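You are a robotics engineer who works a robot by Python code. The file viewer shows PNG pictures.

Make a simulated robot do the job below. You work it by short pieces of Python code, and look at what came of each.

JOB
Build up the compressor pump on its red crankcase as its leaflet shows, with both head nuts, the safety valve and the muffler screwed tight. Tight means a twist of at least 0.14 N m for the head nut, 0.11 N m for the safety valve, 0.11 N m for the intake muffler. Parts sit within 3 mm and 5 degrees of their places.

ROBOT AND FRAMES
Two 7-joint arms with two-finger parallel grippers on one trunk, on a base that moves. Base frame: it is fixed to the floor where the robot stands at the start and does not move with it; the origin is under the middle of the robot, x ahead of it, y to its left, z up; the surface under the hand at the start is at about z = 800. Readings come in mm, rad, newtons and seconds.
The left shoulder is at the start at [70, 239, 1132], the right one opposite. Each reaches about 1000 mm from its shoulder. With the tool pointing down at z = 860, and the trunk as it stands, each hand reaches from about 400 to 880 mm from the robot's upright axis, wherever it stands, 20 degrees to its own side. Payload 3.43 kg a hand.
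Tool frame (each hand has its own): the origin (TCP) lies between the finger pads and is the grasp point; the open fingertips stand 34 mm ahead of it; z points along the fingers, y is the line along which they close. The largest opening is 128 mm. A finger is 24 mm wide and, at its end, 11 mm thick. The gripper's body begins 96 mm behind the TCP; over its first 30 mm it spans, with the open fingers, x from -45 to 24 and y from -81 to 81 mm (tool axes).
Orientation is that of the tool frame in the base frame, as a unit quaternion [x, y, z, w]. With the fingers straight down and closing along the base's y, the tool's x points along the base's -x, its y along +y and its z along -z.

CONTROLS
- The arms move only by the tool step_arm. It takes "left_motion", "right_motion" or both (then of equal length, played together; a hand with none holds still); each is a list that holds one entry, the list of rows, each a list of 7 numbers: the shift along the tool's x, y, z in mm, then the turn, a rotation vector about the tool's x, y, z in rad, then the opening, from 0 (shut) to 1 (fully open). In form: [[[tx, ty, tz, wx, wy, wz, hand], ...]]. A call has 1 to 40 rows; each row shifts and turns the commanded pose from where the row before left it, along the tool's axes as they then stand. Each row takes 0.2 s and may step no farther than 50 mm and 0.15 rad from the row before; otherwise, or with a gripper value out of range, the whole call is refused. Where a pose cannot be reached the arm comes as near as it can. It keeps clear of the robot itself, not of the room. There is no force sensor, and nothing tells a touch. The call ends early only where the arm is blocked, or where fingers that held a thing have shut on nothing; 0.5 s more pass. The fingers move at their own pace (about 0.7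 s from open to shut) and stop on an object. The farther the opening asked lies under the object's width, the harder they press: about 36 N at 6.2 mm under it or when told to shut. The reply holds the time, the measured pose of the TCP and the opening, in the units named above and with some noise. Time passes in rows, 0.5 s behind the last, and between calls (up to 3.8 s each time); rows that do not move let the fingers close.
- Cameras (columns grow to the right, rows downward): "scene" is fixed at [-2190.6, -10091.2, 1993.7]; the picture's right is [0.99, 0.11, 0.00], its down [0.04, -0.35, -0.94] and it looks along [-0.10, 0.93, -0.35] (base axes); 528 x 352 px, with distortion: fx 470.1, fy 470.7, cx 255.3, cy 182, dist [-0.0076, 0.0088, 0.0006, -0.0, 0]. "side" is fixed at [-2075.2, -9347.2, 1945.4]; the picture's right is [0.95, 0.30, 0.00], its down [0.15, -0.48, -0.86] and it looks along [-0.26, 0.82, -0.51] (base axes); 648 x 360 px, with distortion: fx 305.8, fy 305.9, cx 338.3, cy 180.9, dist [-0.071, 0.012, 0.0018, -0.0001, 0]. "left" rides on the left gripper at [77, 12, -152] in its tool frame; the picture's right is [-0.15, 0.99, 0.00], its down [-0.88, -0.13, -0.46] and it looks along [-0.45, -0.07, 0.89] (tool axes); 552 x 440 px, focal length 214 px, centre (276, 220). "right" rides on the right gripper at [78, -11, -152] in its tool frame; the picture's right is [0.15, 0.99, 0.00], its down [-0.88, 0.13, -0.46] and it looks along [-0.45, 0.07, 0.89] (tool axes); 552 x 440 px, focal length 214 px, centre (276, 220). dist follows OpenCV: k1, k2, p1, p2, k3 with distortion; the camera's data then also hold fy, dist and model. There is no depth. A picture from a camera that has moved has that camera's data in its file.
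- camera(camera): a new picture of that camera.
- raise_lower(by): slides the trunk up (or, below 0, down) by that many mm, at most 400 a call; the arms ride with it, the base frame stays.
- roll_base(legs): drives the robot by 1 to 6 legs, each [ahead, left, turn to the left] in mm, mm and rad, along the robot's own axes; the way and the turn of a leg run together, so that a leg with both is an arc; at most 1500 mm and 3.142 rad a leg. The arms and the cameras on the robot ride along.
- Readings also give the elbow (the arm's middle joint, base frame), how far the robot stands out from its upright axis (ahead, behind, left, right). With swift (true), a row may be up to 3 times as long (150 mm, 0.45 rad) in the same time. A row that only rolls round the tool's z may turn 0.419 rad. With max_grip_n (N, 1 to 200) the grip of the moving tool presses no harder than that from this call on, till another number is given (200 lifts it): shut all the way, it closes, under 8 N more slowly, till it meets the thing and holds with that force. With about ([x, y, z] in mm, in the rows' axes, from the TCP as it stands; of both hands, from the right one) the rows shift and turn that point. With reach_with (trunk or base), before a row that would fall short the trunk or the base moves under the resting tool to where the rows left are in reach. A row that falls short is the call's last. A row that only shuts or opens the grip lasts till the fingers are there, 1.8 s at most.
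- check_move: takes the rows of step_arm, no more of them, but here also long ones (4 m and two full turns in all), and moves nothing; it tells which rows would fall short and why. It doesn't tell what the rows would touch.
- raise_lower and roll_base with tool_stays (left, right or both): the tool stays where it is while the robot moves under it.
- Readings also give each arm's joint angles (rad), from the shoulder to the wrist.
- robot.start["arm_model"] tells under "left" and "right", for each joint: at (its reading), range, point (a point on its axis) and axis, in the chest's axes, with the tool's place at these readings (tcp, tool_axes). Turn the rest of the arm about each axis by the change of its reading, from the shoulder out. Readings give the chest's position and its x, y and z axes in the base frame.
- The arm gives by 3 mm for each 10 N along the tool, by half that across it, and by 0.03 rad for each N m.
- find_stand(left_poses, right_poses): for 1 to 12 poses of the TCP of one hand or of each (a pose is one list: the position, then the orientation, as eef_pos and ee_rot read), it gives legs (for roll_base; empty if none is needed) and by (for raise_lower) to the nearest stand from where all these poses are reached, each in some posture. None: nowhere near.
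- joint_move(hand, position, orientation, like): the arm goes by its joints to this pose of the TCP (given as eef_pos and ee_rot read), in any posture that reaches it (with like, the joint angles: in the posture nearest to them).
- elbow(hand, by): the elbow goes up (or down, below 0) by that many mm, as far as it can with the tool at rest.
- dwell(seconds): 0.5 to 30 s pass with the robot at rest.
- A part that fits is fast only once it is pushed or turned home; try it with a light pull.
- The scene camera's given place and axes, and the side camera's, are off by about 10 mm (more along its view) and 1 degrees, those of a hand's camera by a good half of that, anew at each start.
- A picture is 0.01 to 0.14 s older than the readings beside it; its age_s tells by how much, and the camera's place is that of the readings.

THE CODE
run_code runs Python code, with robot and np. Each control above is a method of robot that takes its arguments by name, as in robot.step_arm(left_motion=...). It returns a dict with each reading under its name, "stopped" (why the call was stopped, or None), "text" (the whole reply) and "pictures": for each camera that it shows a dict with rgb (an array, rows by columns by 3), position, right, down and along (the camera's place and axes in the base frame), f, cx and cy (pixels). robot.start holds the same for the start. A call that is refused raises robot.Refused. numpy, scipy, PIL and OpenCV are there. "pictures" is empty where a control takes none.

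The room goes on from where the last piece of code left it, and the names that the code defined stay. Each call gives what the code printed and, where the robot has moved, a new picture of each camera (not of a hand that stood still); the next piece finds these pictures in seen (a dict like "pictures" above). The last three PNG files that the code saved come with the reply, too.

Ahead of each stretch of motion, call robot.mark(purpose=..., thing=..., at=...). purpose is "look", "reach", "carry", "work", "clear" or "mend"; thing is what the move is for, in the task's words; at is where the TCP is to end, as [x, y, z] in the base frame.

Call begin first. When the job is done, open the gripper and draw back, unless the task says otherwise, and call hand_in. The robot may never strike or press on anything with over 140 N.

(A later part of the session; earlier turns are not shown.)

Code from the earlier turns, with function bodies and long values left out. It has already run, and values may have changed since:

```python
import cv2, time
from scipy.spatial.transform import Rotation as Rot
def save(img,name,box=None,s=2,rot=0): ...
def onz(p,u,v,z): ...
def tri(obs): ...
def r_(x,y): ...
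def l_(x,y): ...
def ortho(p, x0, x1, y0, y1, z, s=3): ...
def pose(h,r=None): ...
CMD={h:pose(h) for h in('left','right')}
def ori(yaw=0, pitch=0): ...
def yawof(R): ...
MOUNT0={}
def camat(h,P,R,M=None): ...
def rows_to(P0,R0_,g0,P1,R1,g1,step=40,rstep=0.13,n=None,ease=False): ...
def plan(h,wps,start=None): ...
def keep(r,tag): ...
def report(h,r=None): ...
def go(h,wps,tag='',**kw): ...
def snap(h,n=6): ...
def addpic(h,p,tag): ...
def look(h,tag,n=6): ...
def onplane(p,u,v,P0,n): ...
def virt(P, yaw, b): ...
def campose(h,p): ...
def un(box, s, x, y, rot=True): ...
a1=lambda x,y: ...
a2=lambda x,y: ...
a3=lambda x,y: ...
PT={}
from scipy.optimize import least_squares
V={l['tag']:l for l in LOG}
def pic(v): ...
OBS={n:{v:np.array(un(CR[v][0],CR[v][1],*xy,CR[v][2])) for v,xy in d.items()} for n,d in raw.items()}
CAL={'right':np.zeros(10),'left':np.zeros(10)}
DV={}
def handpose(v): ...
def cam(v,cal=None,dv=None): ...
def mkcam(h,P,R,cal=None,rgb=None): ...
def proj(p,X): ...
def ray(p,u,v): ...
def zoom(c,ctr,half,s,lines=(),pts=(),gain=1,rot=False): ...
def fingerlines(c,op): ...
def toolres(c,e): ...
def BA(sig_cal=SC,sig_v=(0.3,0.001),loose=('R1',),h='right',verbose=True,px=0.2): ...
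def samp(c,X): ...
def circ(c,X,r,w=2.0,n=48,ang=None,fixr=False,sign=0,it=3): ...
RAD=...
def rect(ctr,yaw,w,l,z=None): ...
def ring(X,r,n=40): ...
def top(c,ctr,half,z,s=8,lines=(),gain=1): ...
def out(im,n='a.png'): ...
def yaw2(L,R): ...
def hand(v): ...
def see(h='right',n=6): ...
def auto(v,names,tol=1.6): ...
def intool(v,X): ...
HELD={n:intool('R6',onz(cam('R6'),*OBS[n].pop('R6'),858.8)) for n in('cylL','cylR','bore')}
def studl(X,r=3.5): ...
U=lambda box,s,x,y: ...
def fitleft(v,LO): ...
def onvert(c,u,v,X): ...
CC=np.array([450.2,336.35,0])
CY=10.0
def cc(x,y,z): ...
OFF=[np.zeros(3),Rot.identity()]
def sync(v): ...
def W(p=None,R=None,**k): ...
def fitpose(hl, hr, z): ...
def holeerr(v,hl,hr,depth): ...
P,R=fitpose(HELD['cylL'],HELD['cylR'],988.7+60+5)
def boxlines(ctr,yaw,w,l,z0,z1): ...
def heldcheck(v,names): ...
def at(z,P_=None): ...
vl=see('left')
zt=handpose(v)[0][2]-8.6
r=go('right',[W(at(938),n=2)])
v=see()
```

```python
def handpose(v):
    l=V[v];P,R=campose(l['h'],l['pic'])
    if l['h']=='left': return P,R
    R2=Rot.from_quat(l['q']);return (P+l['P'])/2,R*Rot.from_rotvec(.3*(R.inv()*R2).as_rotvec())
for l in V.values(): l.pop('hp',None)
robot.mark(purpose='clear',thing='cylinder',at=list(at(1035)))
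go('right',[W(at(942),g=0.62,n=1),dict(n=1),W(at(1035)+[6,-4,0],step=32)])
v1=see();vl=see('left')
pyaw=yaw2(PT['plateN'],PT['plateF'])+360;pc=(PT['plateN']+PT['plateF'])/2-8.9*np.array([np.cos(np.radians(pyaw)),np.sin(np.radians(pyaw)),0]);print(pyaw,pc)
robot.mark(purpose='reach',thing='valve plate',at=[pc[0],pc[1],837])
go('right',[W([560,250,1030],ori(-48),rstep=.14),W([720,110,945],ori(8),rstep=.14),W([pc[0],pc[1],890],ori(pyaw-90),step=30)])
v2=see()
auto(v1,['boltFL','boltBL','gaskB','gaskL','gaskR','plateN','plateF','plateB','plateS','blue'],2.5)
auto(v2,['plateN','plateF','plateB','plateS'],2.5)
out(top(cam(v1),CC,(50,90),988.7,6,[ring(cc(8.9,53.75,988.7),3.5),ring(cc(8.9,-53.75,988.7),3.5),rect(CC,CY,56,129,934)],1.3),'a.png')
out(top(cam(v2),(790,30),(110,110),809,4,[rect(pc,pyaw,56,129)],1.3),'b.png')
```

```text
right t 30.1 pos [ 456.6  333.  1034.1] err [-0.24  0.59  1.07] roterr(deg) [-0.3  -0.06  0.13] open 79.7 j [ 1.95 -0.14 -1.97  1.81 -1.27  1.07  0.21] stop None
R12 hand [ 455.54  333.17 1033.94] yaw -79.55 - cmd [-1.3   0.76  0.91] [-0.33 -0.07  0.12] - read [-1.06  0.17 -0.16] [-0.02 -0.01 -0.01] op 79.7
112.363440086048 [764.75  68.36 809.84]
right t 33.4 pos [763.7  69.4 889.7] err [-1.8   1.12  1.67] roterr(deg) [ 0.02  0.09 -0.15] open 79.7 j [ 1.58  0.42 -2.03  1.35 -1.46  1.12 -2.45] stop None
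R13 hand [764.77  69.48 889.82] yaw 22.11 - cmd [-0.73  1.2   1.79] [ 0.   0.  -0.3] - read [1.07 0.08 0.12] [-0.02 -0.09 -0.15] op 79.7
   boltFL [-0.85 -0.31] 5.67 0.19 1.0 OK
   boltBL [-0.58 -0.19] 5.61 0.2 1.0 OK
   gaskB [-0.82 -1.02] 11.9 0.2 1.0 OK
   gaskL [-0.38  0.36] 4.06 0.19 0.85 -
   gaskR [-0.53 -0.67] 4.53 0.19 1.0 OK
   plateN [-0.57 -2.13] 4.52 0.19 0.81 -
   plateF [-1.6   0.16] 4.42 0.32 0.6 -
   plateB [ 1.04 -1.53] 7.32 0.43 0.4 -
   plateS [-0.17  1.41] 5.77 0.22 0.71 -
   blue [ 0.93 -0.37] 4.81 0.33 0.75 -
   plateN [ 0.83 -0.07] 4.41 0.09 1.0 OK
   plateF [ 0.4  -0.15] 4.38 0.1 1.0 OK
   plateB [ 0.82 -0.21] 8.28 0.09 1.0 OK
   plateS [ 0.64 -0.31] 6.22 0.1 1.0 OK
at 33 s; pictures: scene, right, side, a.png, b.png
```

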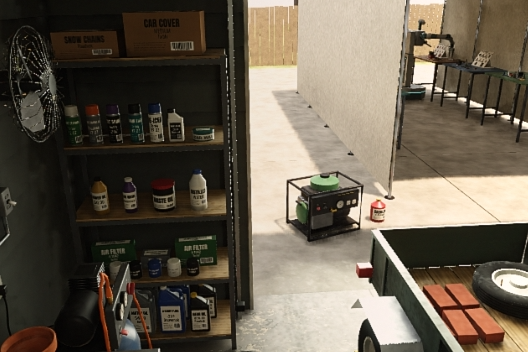

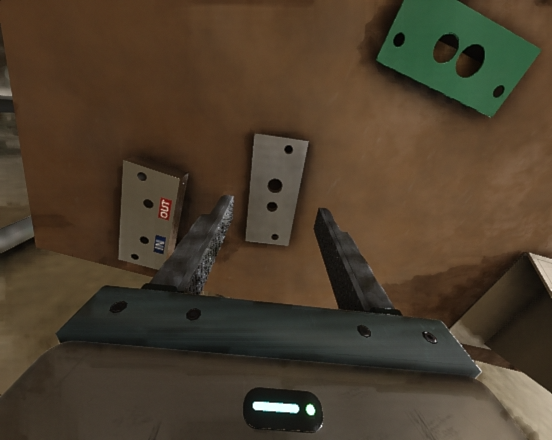

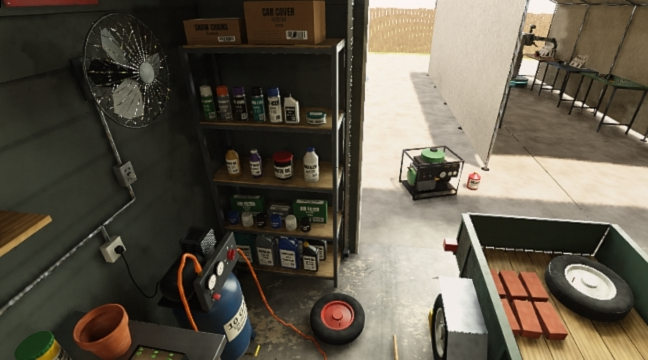

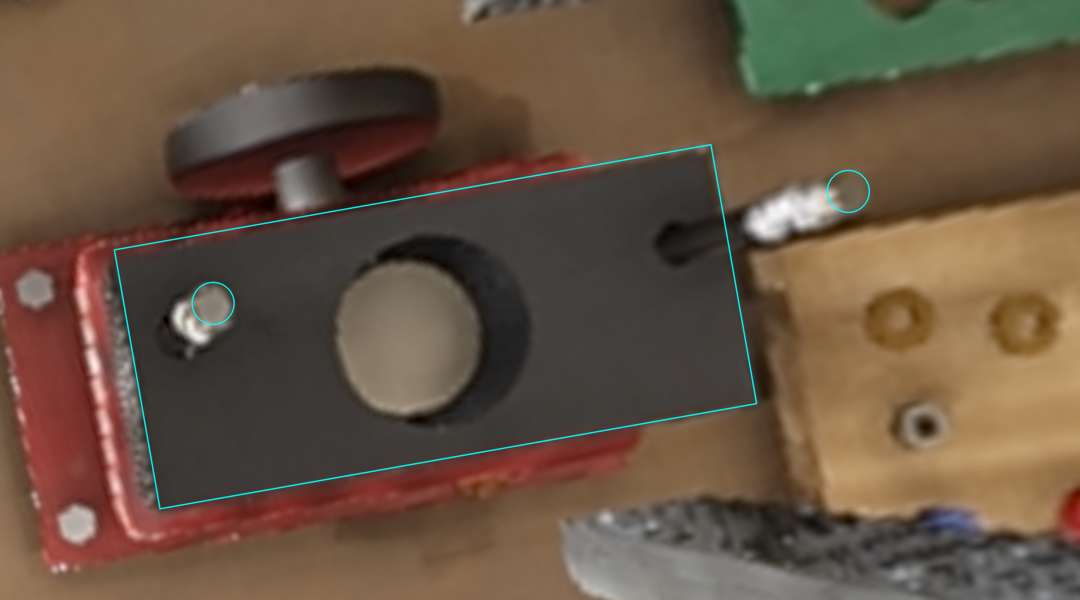

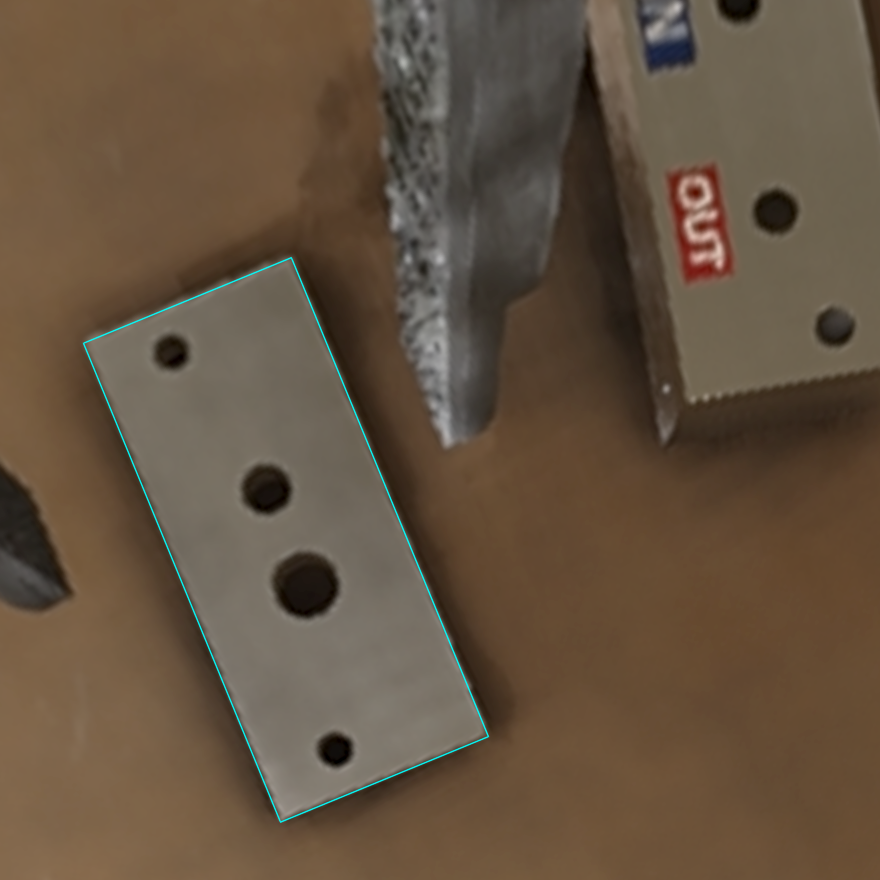

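```python
auto('R13',['gaskL','gaskR','gaskB'],2.5)
OBS['studL']['R12']=proj(cam('R12'),[CC[0]+50-306/6,CC[1]+90-210/6,988.7])[0]
OBS['studL']['R10']=proj(mkcam('right',*campose('right',pic('R10'))),[CC[0]+50-307/6,CC[1]+90-211/6,988.7])[0]
RAD['studL']=3.3;print(circ(cam('R12'),PT['piston'],17.8,ang=(0,180)))
BA(sig_v=(.4,.001),verbose=2)
pyaw=yaw2(PT['plateN'],PT['plateF'])+360;pc=(PT['plateN']+PT['plateF'])/2-8.9*np.array([np.cos(np.radians(pyaw)),np.sin(np.radians(pyaw)),0]);print(pyaw,pc)
out(np.vstack([zoom(cam(v),proj(cam(v),pc)[0],(45,24),12,[rect(pc,pyaw,56,129,800)],gain=1.5,rot=True) for v in('R4','R5')]))
out(np.vstack([zoom(cam('R13'),(458,60),(90,62),5,gain=1.5),zoom(cam('R6'),(160,262),(45,31),10,gain=1.5)]),'b.png')
```

```text
gaskL [ 1.86 -0.81] 4.77 0.09 1.0 OK
   gaskR [ 1.88 -0.18] 4.66 0.09 1.0 OK
   gaskB [ 1.99 -0.81] 11.8 0.1 1.0 OK
(array([449.67, 334.34, 911.61]), 18.07, 0.3, 1.0)
cost 43.2 n 180 dt [ 7.66  0.48 -0.56] +- [0.37 0.13 0.84] drot [ 0.59 -0.27  0.22] +- [0.08 0.06 0.06] f,k1,c [-0.0, -0.0, 0.1268, -0.0885] [0.001, 0.0, 0.2162, 0.2539]
tool [ 0.91  2.35  1.71 -0.42  0.94  0.  ] [-0.1  0.2  0.1 -1.3  0.3  0.5 -1.9  0.6  0.  -0.3 -0.6  0.2 -0.1  0.3 -0.9  0.8 -0.2 -0.6  0.5 -0.2  0.5  0.7 -0.3  0.2 -0.4  0.9  0. ]
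R1 rms 0.06 [ 0.89  0.49 -0.09] [-0.   -0.03  0.04] []
R10 rms 0.06 [-0.15  0.43 -0.22] [-0.01 -0.03 -0.01] []
R12 rms 0.12 [ 0.18 -0.19 -0.13] [ 0.07 -0.    0.03] []
R13 rms 0.02 [-0.42 -0.26  0.19] [-0.    0.02  0.02] []
R2 rms 0.16 [ 0.4  -0.16  0.33] [-0.04 -0.04 -0.04] []
R3 rms 0.1 [-0.36  0.41 -0.1 ] [ 0.01 -0.01  0.05] []
R4 rms 0.11 [ 0.1   0.09 -0.18] [0.04 0.01 0.04] []
R5 rms 0.07 [-0.14 -0.21  0.49] [-0.03  0.02 -0.06] []
R6 rms 0.03 [-0.    0.23 -0.18] [ 0.01 -0.01 -0.01] []
R7 rms 0.08 [ 0.53 -0.   -0.16] [ 0.   -0.01 -0.  ] []
R8 rms 0.06 [ 0.07 -0.13 -0.01] [-0.01 -0.01  0.  ] []
R9 rms 0.07 [-0.21 -0.22 -0.03] [-0.02  0.02  0.01] []
piston [449.9  336.26 910.68] [0.31 0.34 1.02] 3
bore [683.96 277.71 858.81] [0.32 0.3  0.97] 5
cylR [694.01 224.2  859.  ] [0.34 0.33 0.97] 5
cylL [691.6  331.89 858.77] [0.35 0.31 1.06] 4
wash1 [463.06 154.43 816.07] [0.37 0.39 0.93] 5
wash2 [461.53 115.13 815.92] [0.39 0.41 0.94] 5
blue [393.12 143.87 824.91] [0.39 0.42 0.93] 6
red [401.7   94.68 823.47] [0.44 0.48 0.99] 4
nut1 [430.05 150.18 821.27] [0.42 0.47 1.01] 3
nut2 [426.11  31.24 822.2 ] [0.48 0.73 1.33] 3
gaskL [570.48 194.63 814.42] [0.29 0.32 0.85] 6
gaskR [589.51  88.43 814.65] [0.36 0.33 0.89] 5
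gaskB [568.85 152.83 814.33] [0.32 0.32 0.87] 6
plateN [712.06  55.83 808.86] [0.37 0.35 0.97] 6
plateF [811.55  97.03 808.83] [0.46 0.37 1.  ] 6
plateB [753.3   63.31 808.78] [0.4  0.36 0.99] 6
plateS [777.27  73.25 808.73] [0.43 0.37 1.  ] 6
boltFR [427.2  248.14 810.68] [0.36 0.4  1.16] 4
boltBR [501.8  261.37 810.72] [0.34 0.35 0.89] 5
studR [467.78 284.49 987.9 ] [0.29 0.3  1.  ] 3
boltFL [397.59 411.17 810.8 ] [0.39 0.4  1.66] 6
boltBL [472.28 424.54 810.29] [0.34 0.35 0.98] 6
studL [449.32 391.06 988.16] [0.25 0.32 0.86] 6
112.49178254023775 [765.21  68.21 808.85]
at 33 s; pictures: a.png, b.png
```

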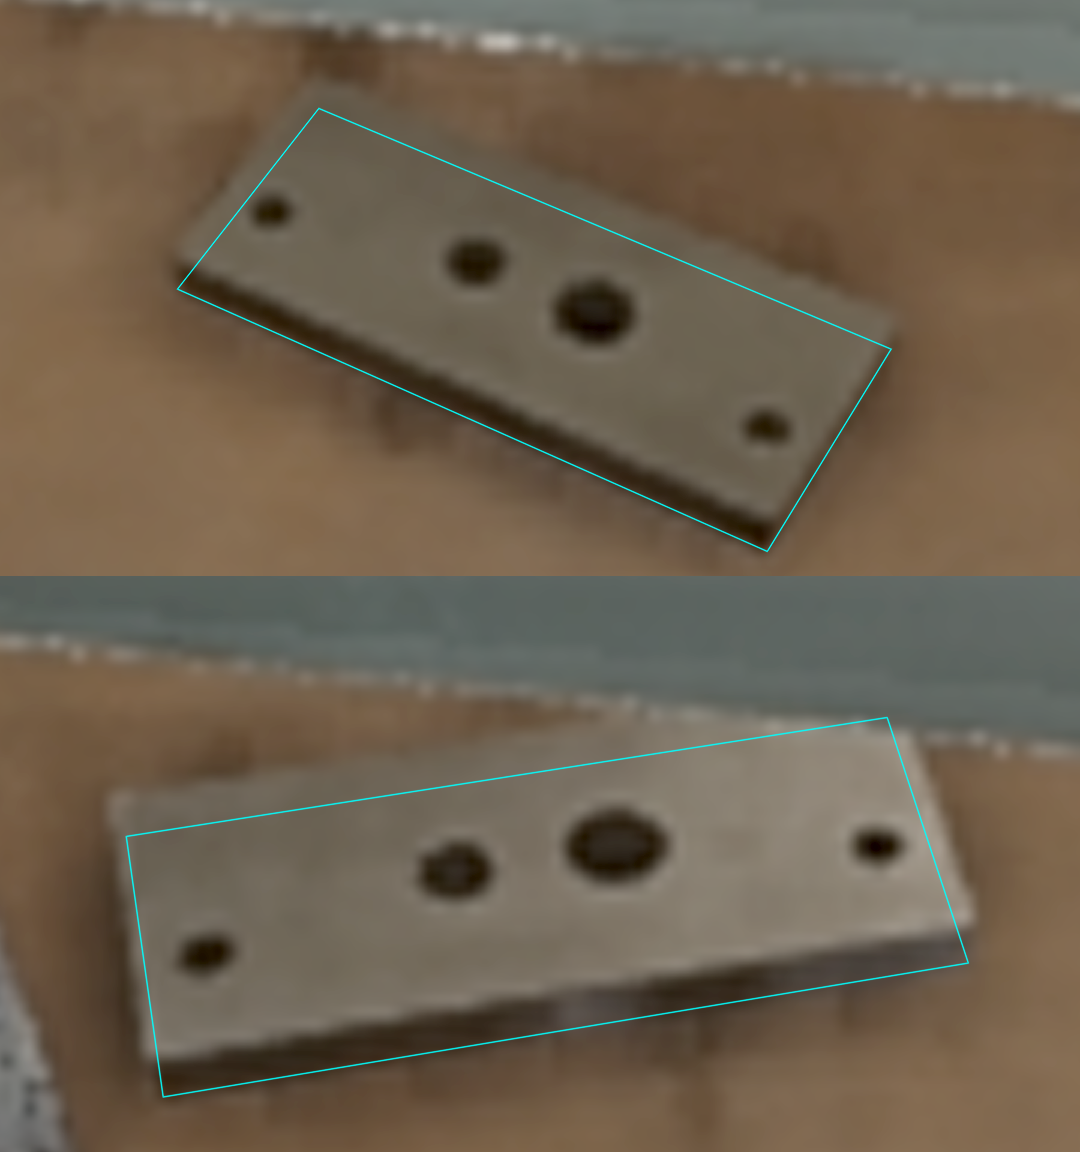

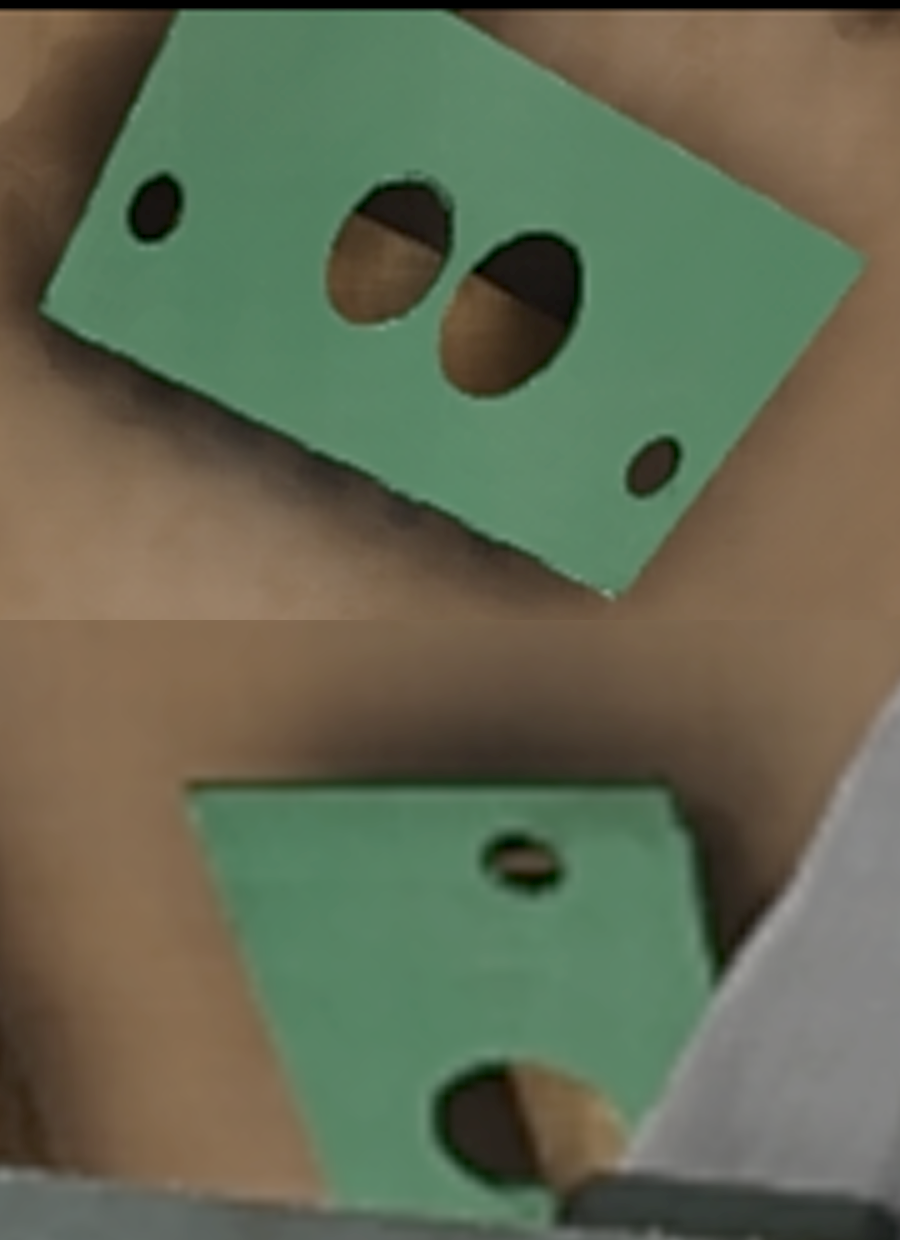

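```python
CC=np.array([449.8,336.25,0]);CY=10.15
def sync(v):
    c=cam(v);OFF[0]=c['P']-V[v]['cmd'][0];OFF[1]=c['R']*V[v]['cmd'][1].inv()
sync('R13')
r=go('right',[W(at(848,pc),ori(pyaw-90),g=.56,step=22),W(at(835.7,pc),step=7)])
if r['right_eef_pos'][2]<838.3:
    go('right',[dict(g=0,n=1)],max_grip_n=40)
v=see();c=cam(v)
def grab(v,names,z=None):
    c=cam(v);H={}
    for n in names:
        X0=PT[n].copy()
        if z: X0[2]=z
        Y=circ(c,X0,RAD[n]);H[n]=c['R'].inv().apply(Y[0]-c['P']);print('  ',n,(Y[0]-PT[n])[:2],Y[1:],H[n])
    return H
RAD.update(plateN=4.4,plateF=4.4,plateB=8.3,plateS=6.2)
HELD=grab(v,['plateN','plateF','plateB','plateS'])
out(top(c,(790,10),(110,110),809,4,[rect(pc,pyaw,56,129)],1.3),'b.png')
```

```text
right t 34.7 pos [765.3  66.  834. ] err [-1.06 -1.26  0.28] roterr(deg) [ 0.09  0.16 -0.03] open 71.7 j [ 1.5   0.39 -2.06  1.27 -1.48  1.05 -2.48] stop None
right t 35.7 pos [765.3  65.9 834. ] err [-1.06 -1.36  0.28] roterr(deg) [ 0.09  0.16 -0.03] open 55.8 j [ 1.5   0.39 -2.06  1.27 -1.48  1.05 -2.48] stop None
R14 hand [765.63  66.51 835.17] yaw 22.72 - cmd [-0.73 -0.75  1.45] [ 0.05  0.05 -0.04] - read [0.33 0.61 1.17] [-0.05 -0.11 -0.01] op 55.8
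   plateN [ 0.51 -1.72] (4.49, 0.01, 1.0) [53.72  9.02 26.33]
   plateF [-0.24 -1.74] (4.41, 0.09, 1.0) [-53.25   8.87  26.34]
   plateB [ 0.31 -1.72] (8.4, 0.09, 1.0) [12.99  0.07 26.39]
   plateS [ 0.18 -1.77] (6.4, 0.1, 1.0) [-12.82  -0.01  26.44]
at 36 s; pictures: scene, right, side, b.png
```

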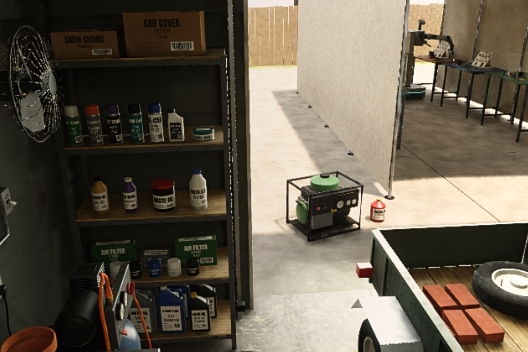

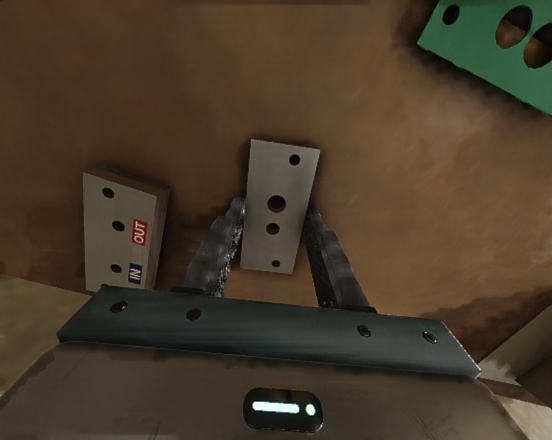

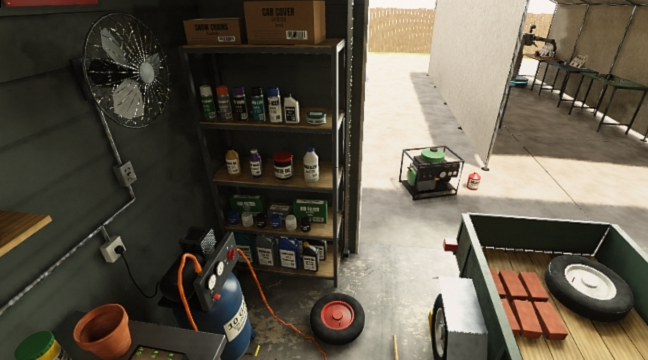

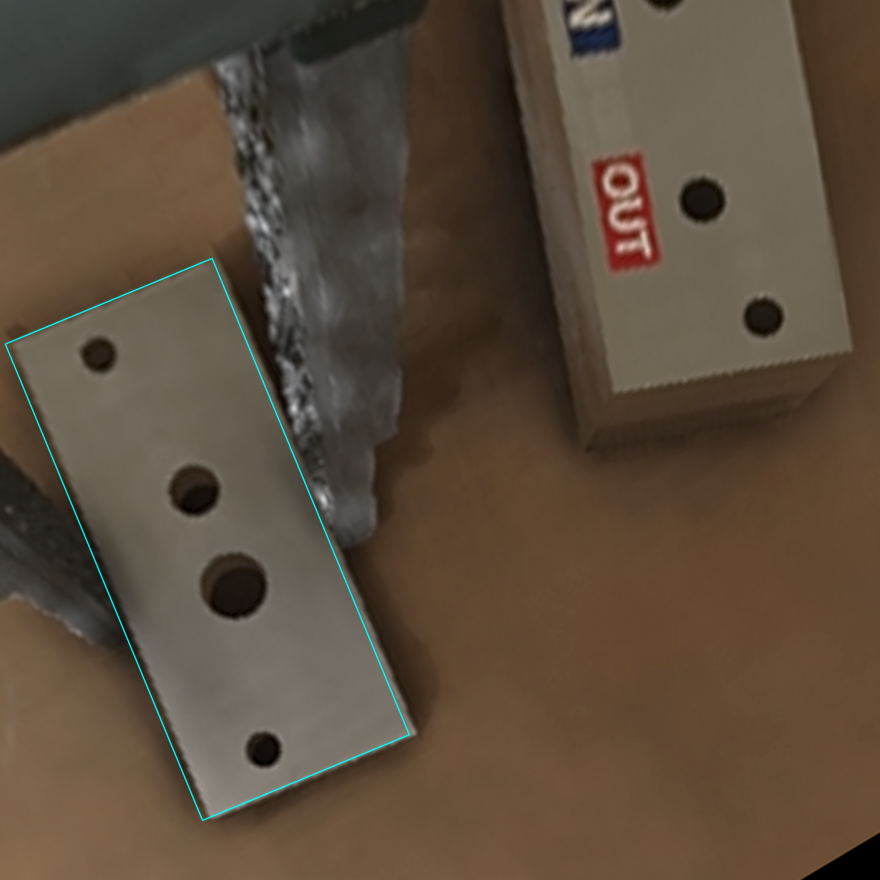

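```python
CT=lambda:MOUNT0['right'][0]+CAL['right'][:3]
def rescale(H,a,b):
    k=107.75/np.linalg.norm(H[a]-H[b]);H={n:CT()+(x-CT())*k for n,x in H.items()};print('k',round(k,4),H);return H
HELD=rescale(HELD,'plateN','plateF')
def syncs(vs):
    OFF[0]=np.mean([cam(v)['P']-V[v]['cmd'][0] for v in vs],0);OFF[1]=Rot.from_rotvec(np.mean([(cam(v)['R']*V[v]['cmd'][1].inv()).as_rotvec() for v in vs],0));print('off',OFF[0],np.degrees(OFF[1].as_rotvec()))
def holeerr(v,hl,hr,depth):
    c=cam(v);P,R=c['P'],c['R'];ax=np.cross(hl-hr,[0,1,0]);ax/=np.linalg.norm(ax)
    print('holes vs studs',[P+R.apply(h+ax*depth)-cc(8.9,s*53.88,988.1) for h,s in((hl,1),(hr,-1))],'tilt',np.degrees(R.apply(ax)[:2]))
up1=dict(p=CMD['right'][0]+[0,0,25],step=25)
syncs(['R8','R9','R12'])
P,R=fitpose(HELD['plateN'],HELD['plateF'],988.1+8.3+6);print(P,yawof(R))
robot.mark(purpose='carry',thing='valve plate',at=list(at(970)))
go('right',[up1,W([715,115,945],ori(4),rstep=.14),W([560,255,1035],ori(-52),rstep=.14),W(P+[10,-7,5],R,step=32),W(P,R,n=1)])
v=see();vl=see('left');heldcheck(v,HELD);holeerr(v,HELD['plateN'],HELD['plateF'],8.3)
auto(v,['boltFL','boltBL'],2.5)
zt=handpose(v)[0][2]-HELD['plateB'][2]
out(zoom(cam(vl),(150,205),(60,45),8,boxlines(CC,CY,56,129,zt-8.3,zt),rot=True,gain=1.3))
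out(top(cam(v),CC,(50,90),988.1,6,[ring(cc(8.9,53.88,988.1),3.5),ring(cc(8.9,-53.88,988.1),3.5)],1.3),'b.png')
```

```text
k 1.0072 {'plateN': array([53.49,  9.17, 27.62]), 'plateF': array([-54.26,   9.01,  27.63]), 'plateB': array([12.46,  0.15, 27.68]), 'plateS': array([-13.53,   0.07,  27.74])}
off [-0.65  0.44  1.32] [-0.3  -0.08  0.08]
[ 449.55  336.58 1030.03] -79.76862026107484
right t 39.6 pos [ 449.8  335.1 1030.2] err [-0.4  -1.04  1.49] roterr(deg) [-0.21 -0.15  0.07] open 55.8 j [ 1.94 -0.14 -1.97  1.82 -1.29  1.07  0.24] stop None
R15 hand [ 449.37  335.18 1030.67] yaw -79.78 - cmd [-0.82 -0.96  1.95] [-0.17 -0.12  0.06] - read [-0.43  0.08  0.47] [ 0.04  0.03 -0.01] op 55.8
  slip plateN [-0.02 -0.03] (4.55, 0.05, 1.0)
  slip plateF [-0.02 -0.04] (4.43, 0.09, 1.0)
  slip plateB [-0.03  0.04] (8.47, 0.1, 1.0)
  slip plateS [0.04 0.07] (6.45, 0.01, 1.0)
holes vs studs [array([-0.13, -1.32,  6.76]), array([-0.16, -1.32,  6.53])] tilt [0.04 0.13]
   boltFL [-0.57 -0.54] 5.78 0.1 1.0 OK
   boltBL [-0.61 -0.45] 5.73 0.19 1.0 OK
at 40 s; pictures: scene, right, side, a.png, b.png
```

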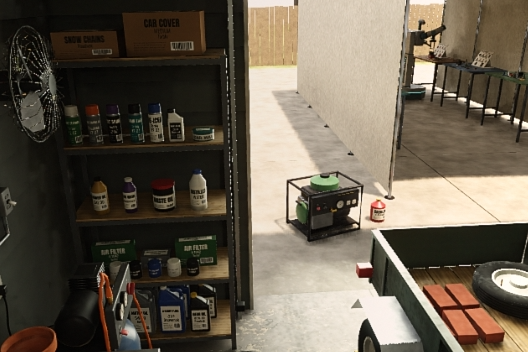

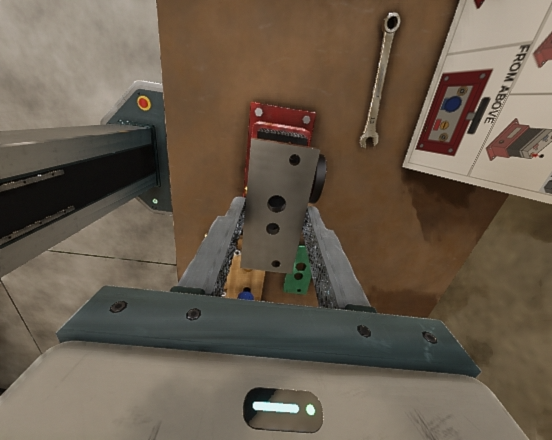

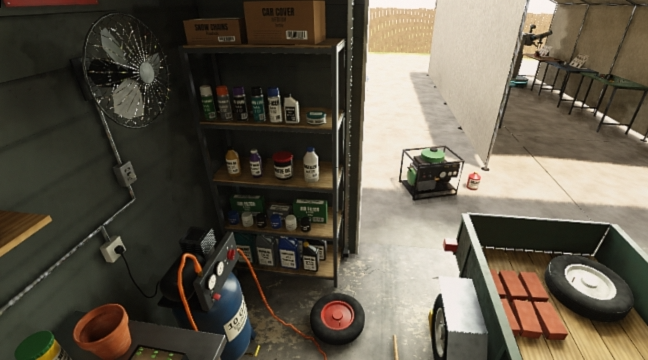

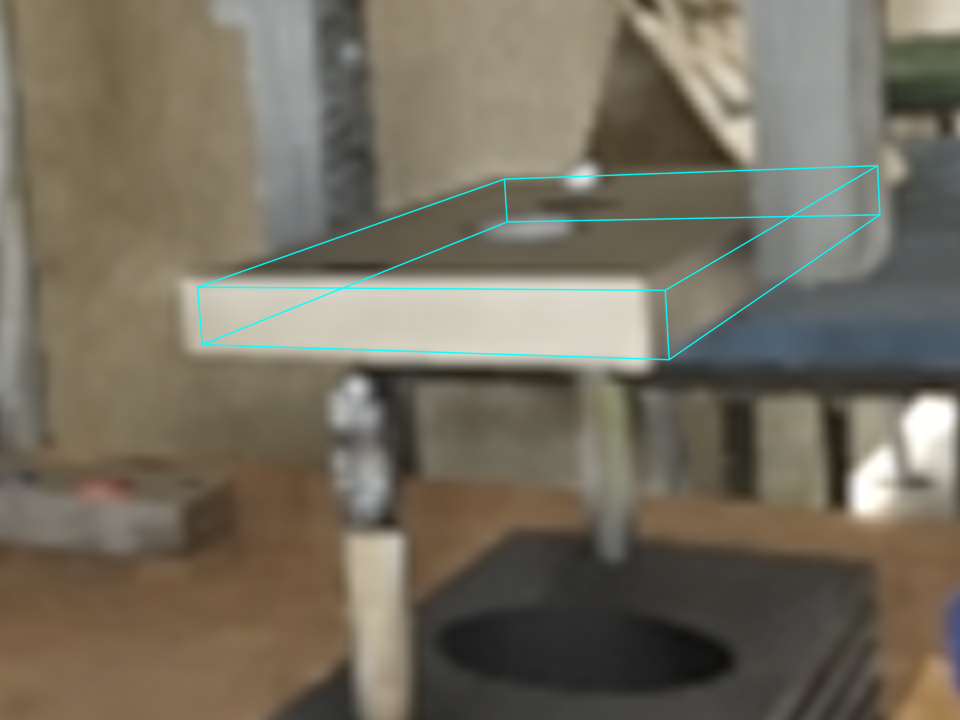

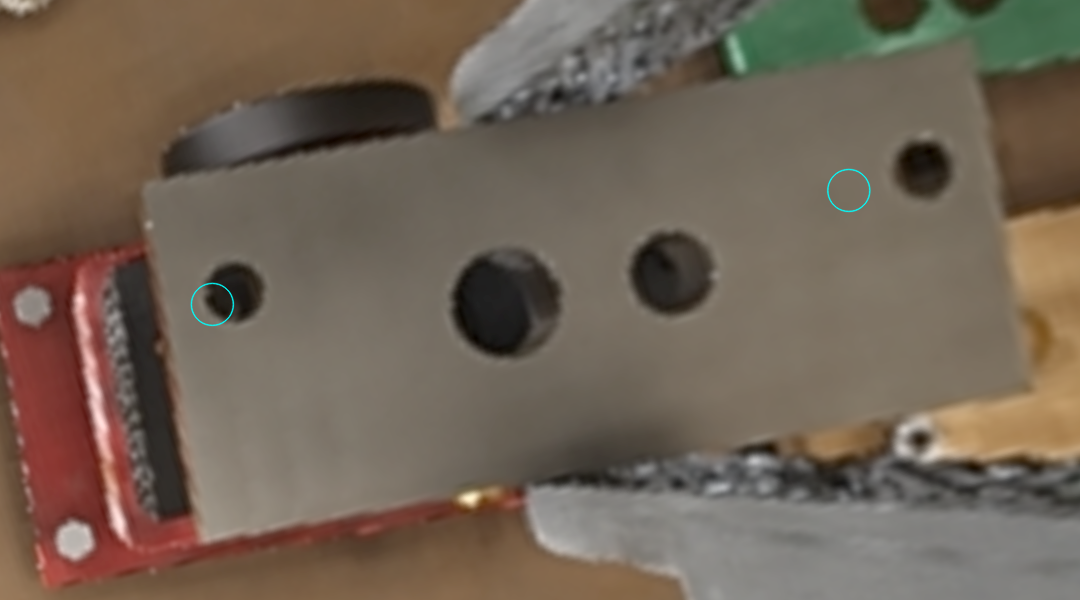

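```python
def locate(v,sig=(.4,.001)):
    ns=[n for n in OBS if v in OBS[n]];sv=np.array([sig[0]]*3+[sig[1]]*3)
    if not ns: return
    X=np.array([PT[n] for n in ns]);uv=np.array([OBS[n][v] for n in ns])
    s=least_squares(lambda x:np.concatenate([(proj(cam(v,None,x*sv),X)-uv).ravel()/.15,x]),np.zeros(6));DV[v]=s.x*sv;print(v,'dv',DV[v][:3],np.degrees(DV[v][3:]))
def lcam(v):
    # the left hand rests: take its registered pose, shifted by the picture shift of the crankcase
    c=dict(cam('L6'));g=lambda im:cv2.GaussianBlur(cv2.cvtColor(im,cv2.COLOR_RGB2GRAY).astype(np.float32),(0,0),.8)[2:100,55:215]
    M=np.eye(2,3,dtype=np.float32)
    try: _,M=cv2.findTransformECC(g(c['rgb']),g(pic(v)['rgb']),M,cv2.MOTION_TRANSLATION)
    except Exception as e: print('ecc failed')
    c['cx']+=M[0,2];c['cy']+=M[1,2];c['rgb']=pic(v)['rgb'];return c
locate('R15');sync('R15')
r=go('right',[W(at(1026),R,n=1),W(at(1017),n=2)])
v=see();heldcheck(v,['plateB','plateS']);holeerr(v,HELD['plateN'],HELD['plateF'],8.3)
vl=see('left');c=lcam(vl);print(c['cx'],c['cy'])
zt=handpose(v)[0][2]-HELD['plateB'][2]
out(zoom(c,(150,205),(60,45),8,boxlines(CC,CY,56,129,zt-8.3,zt),rot=True,gain=1.3))
out(top(cam(v),CC,(50,90),988.1,6,[ring(cc(8.9,53.88,988.1),3.5),ring(cc(8.9,-53.88,988.1),3.5)],1.3),'b.png')
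```

```text
R15 dv [0.38 0.34 0.02] [ 0.03 -0.03 -0.02]
right t 40.5 pos [ 448.4  337.6 1016.8] err [-1.59  0.39  1.77] roterr(deg) [-0.13 -0.32  0.04] open 55.8 j [ 1.92 -0.15 -1.98  1.81 -1.31  1.05  0.25] stop None
R16 hand [ 448.3   338.19 1017.2 ] yaw -79.85 - cmd [-1.69  0.98  2.17] [-0.1  -0.3  -0.03] - read [-0.1   0.59  0.4 ] [ 0.03  0.01 -0.08] op 55.8
  slip plateB [0.14 0.02] (8.39, 0.12, 0.96)
  slip plateS [0.1  0.03] (6.48, 0.09, 1.0)
holes vs studs [array([-1.07,  1.63, -6.79]), array([-1.23,  1.61, -6.82])] tilt [0.15 0.05]
275.1901240348816 218.45825219154358
at 41 s; pictures: scene, right, side, a.png, b.png
```

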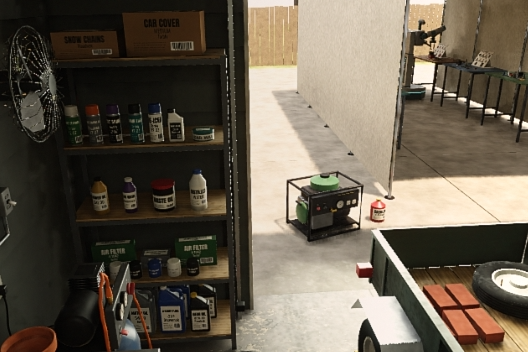

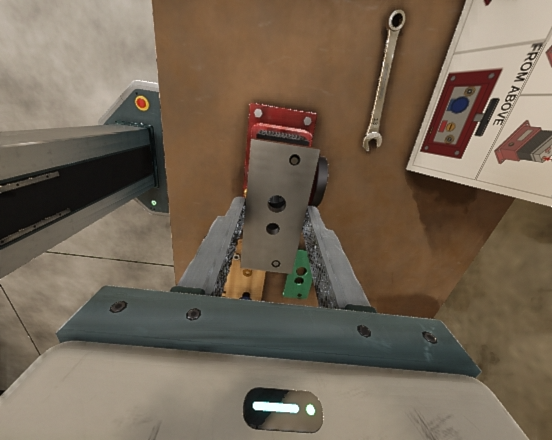

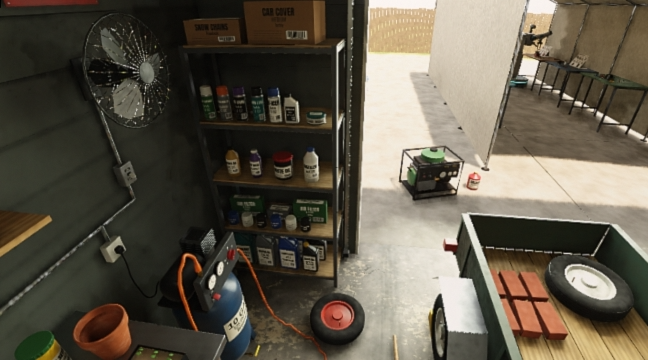

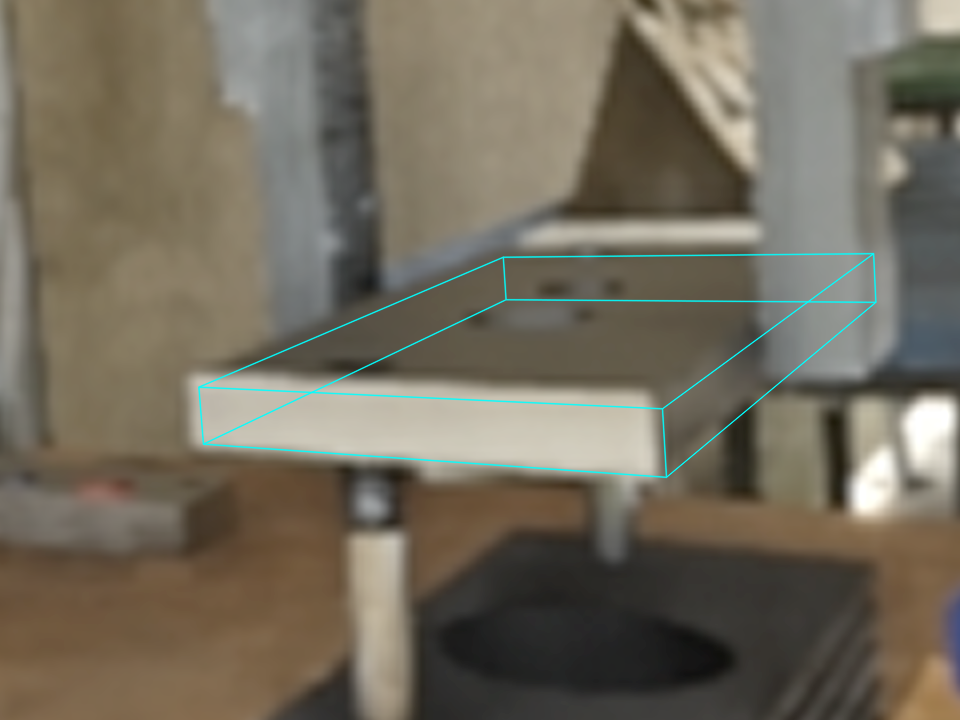

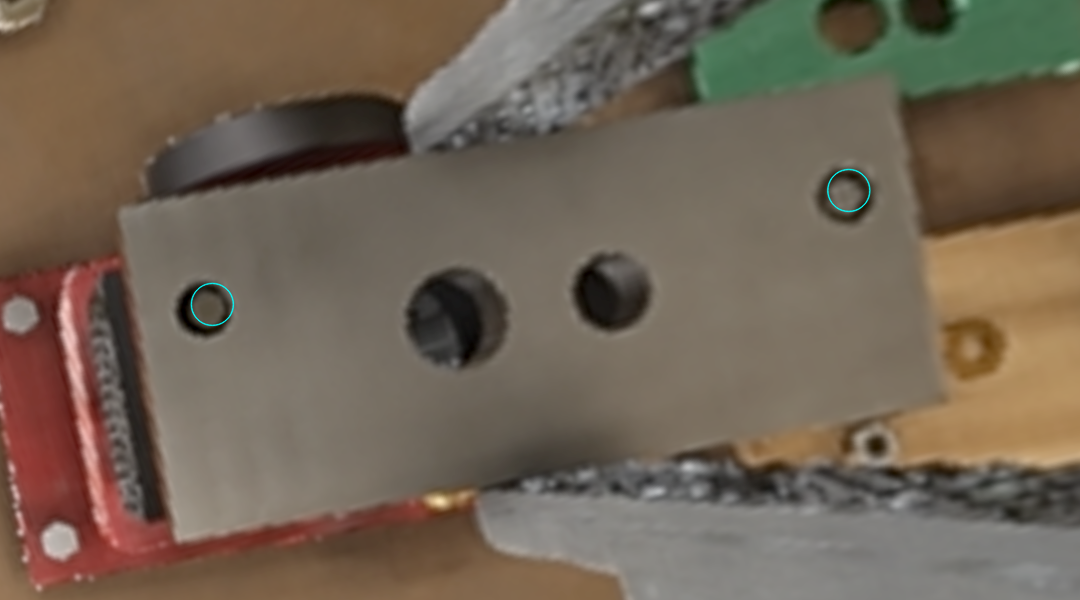

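```python
OFF[0]=np.array([-.7,.2,1.7])
r=go('right',[W(at(976),step=14),W(at(966),step=5)])
v=see();heldcheck(v,['plateB','plateS']);auto(v,['boltFL','boltBL'],2.5);locate(v);holeerr(v,HELD['plateN'],HELD['plateF'],8.3)
vl=see('left');c=lcam(vl)
zt=handpose(v)[0][2]-HELD['plateB'][2];print(zt)
out(zoom(c,(145,175),(60,55),8,boxlines(CC,CY,56,129,zt-8.3,zt),rot=True,gain=1.3))
```

```text
right t 42.0 pos [448.8 335.7 970.1] err [-1.45 -0.68  5.8 ] roterr(deg) [-0.05 -0.23  0.04] open 55.8 j [ 1.86 -0.18 -2.05  1.79 -1.38  1.    0.28] stop None
R17 hand [449.2  337.01 971.06] yaw -79.78 - cmd [-1.04  0.62  6.76] [-0.05 -0.22  0.03] - read [0.4  1.31 0.96] [-0.    0.01 -0.01] op 55.8
  slip plateB [-0.05  0.15] (8.42, 0.1, 1.0)
  slip plateS [ 0.07 -0.04] (6.47, 0.01, 1.0)
   boltFL [-0.29  0.13] 5.74 0.11 1.0 OK
   boltBL [-0.45  0.24] 5.54 0.19 1.0 OK
R17 dv [ 0.27 -0.15  0.07] [-0.01 -0.02 -0.01]
holes vs studs [array([ -0.  ,   0.32, -52.82]), array([ -0.06,   0.32, -52.96])] tilt [0.08 0.09]
943.3725235845905
at 42 s; pictures: scene, right, side, a.png
```

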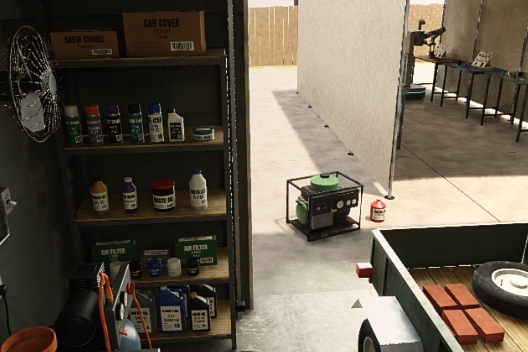

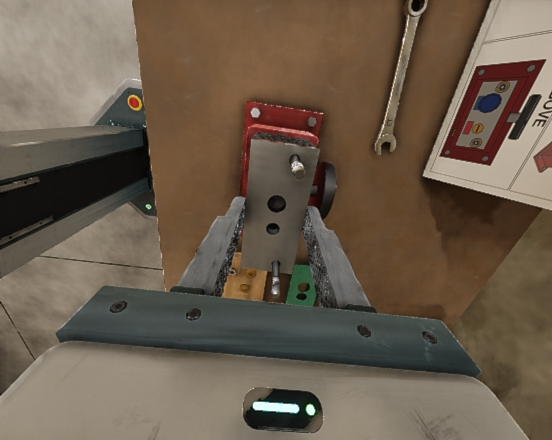

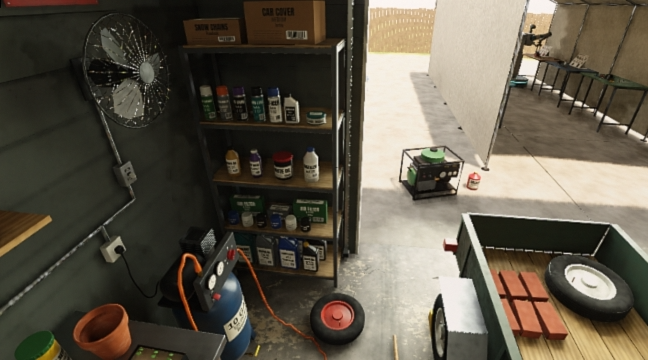

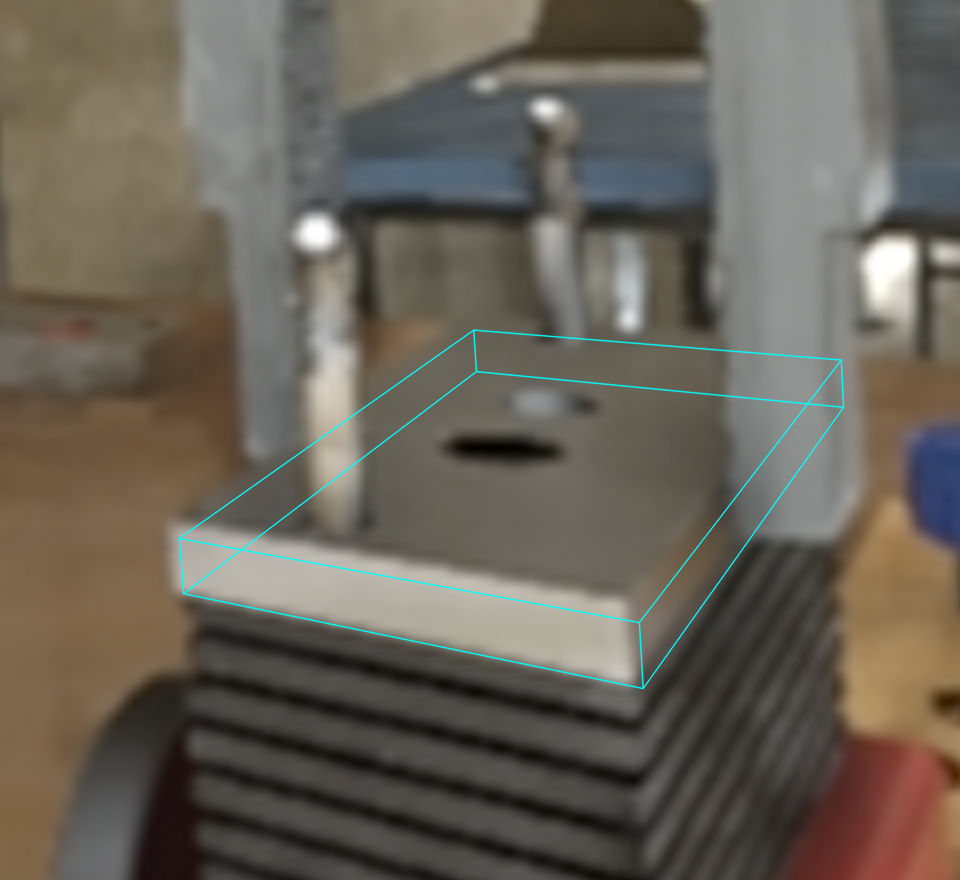

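```python
robot.mark(purpose='clear',thing='valve plate',at=list(at(1033)))
go('right',[W(at(970.5),g=0.56,n=1),dict(n=1),W(at(1033)+[-2,-4,0],step=32)])
v1=see();vl=see('left')
PT['seatB']=cc(0,12.9,943.8);PT['seatS']=cc(0,-13.1,943.8);RAD.update(seatB=8.4,seatS=6.4)
auto(v1,['boltFL','boltBL','seatB','seatS','gaskB','gaskR'],2.5)
robot.mark(purpose='reach',thing='blue valve',at=list(at(850,PT['blue'])))
go('right',[W([415,220,1028],ori(-62),g=.4),W([396,153,935],ori(-40),g=.32),W(at(882,PT['blue']),ori(-35),step=28)])
v2=see()
out(top(cam(v1),CC,(50,90),943.8,6,[ring(cc(8.9,53.88,988.1),3.5),ring(cc(8.9,-53.88,988.1),3.5),rect(CC,CY,56,129,943.8),ring(PT['seatB'],8.4),ring(PT['seatS'],6.4)],1.3),'a.png')
out(zoom(cam(v2),(276,200),(110,100),5,[ring(PT['blue'],5.1),ring(PT['red'],4.2),ring(PT['wash1'],10),ring(PT['wash2'],10),ring(PT['nut1'],4),ring(PT['nut2'],4)],rot=True,gain=1.2),'b.png')
```

```text
right t 43.4 pos [ 447.   332.6 1033.8] err [-1.25  0.22  2.5 ] roterr(deg) [-0.05 -0.23  0.04] open 72.0 j [ 1.96 -0.14 -1.97  1.83 -1.28  1.06  0.25] stop None
R18 hand [ 446.21  332.85 1034.14] yaw -79.8 - cmd [-2.03  0.47  2.84] [-0.11 -0.15  0.01] - read [-0.79  0.25  0.34] [-0.05  0.08 -0.03] op 72.0
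   boltFL [-0.32 -0.  ] 5.8 0.11 1.0 OK
   boltBL [-0.35  0.23] 5.77 0.19 1.0 OK
   seatB [-0.36  0.44] 8.37 0.09 1.0 OK
   seatS [-0.32  0.16] 6.4 0.1 1.0 OK
   gaskB [-1.39  0.16] 11.22 0.39 1.0 OK
   gaskR [-0.56 -0.21] 4.39 0.13 0.75 -
right t 45.6 pos [393.5 143.8 881.5] err [-0.32  0.13  1.2 ] roterr(deg) [-0.08  0.06  0.24] open 40.7 j [ 1.69  0.09 -2.27  2.31 -1.98  0.99 -0.06] stop None
R19 hand [393.23 142.8  881.64] yaw -34.95 - cmd [-0.59 -0.86  1.34] [-0.16  0.05  0.09] - read [-0.27 -1.    0.14] [-0.09 -0.01 -0.15] op 40.7
at 46 s; pictures: scene, right, side, a.png, b.png
```

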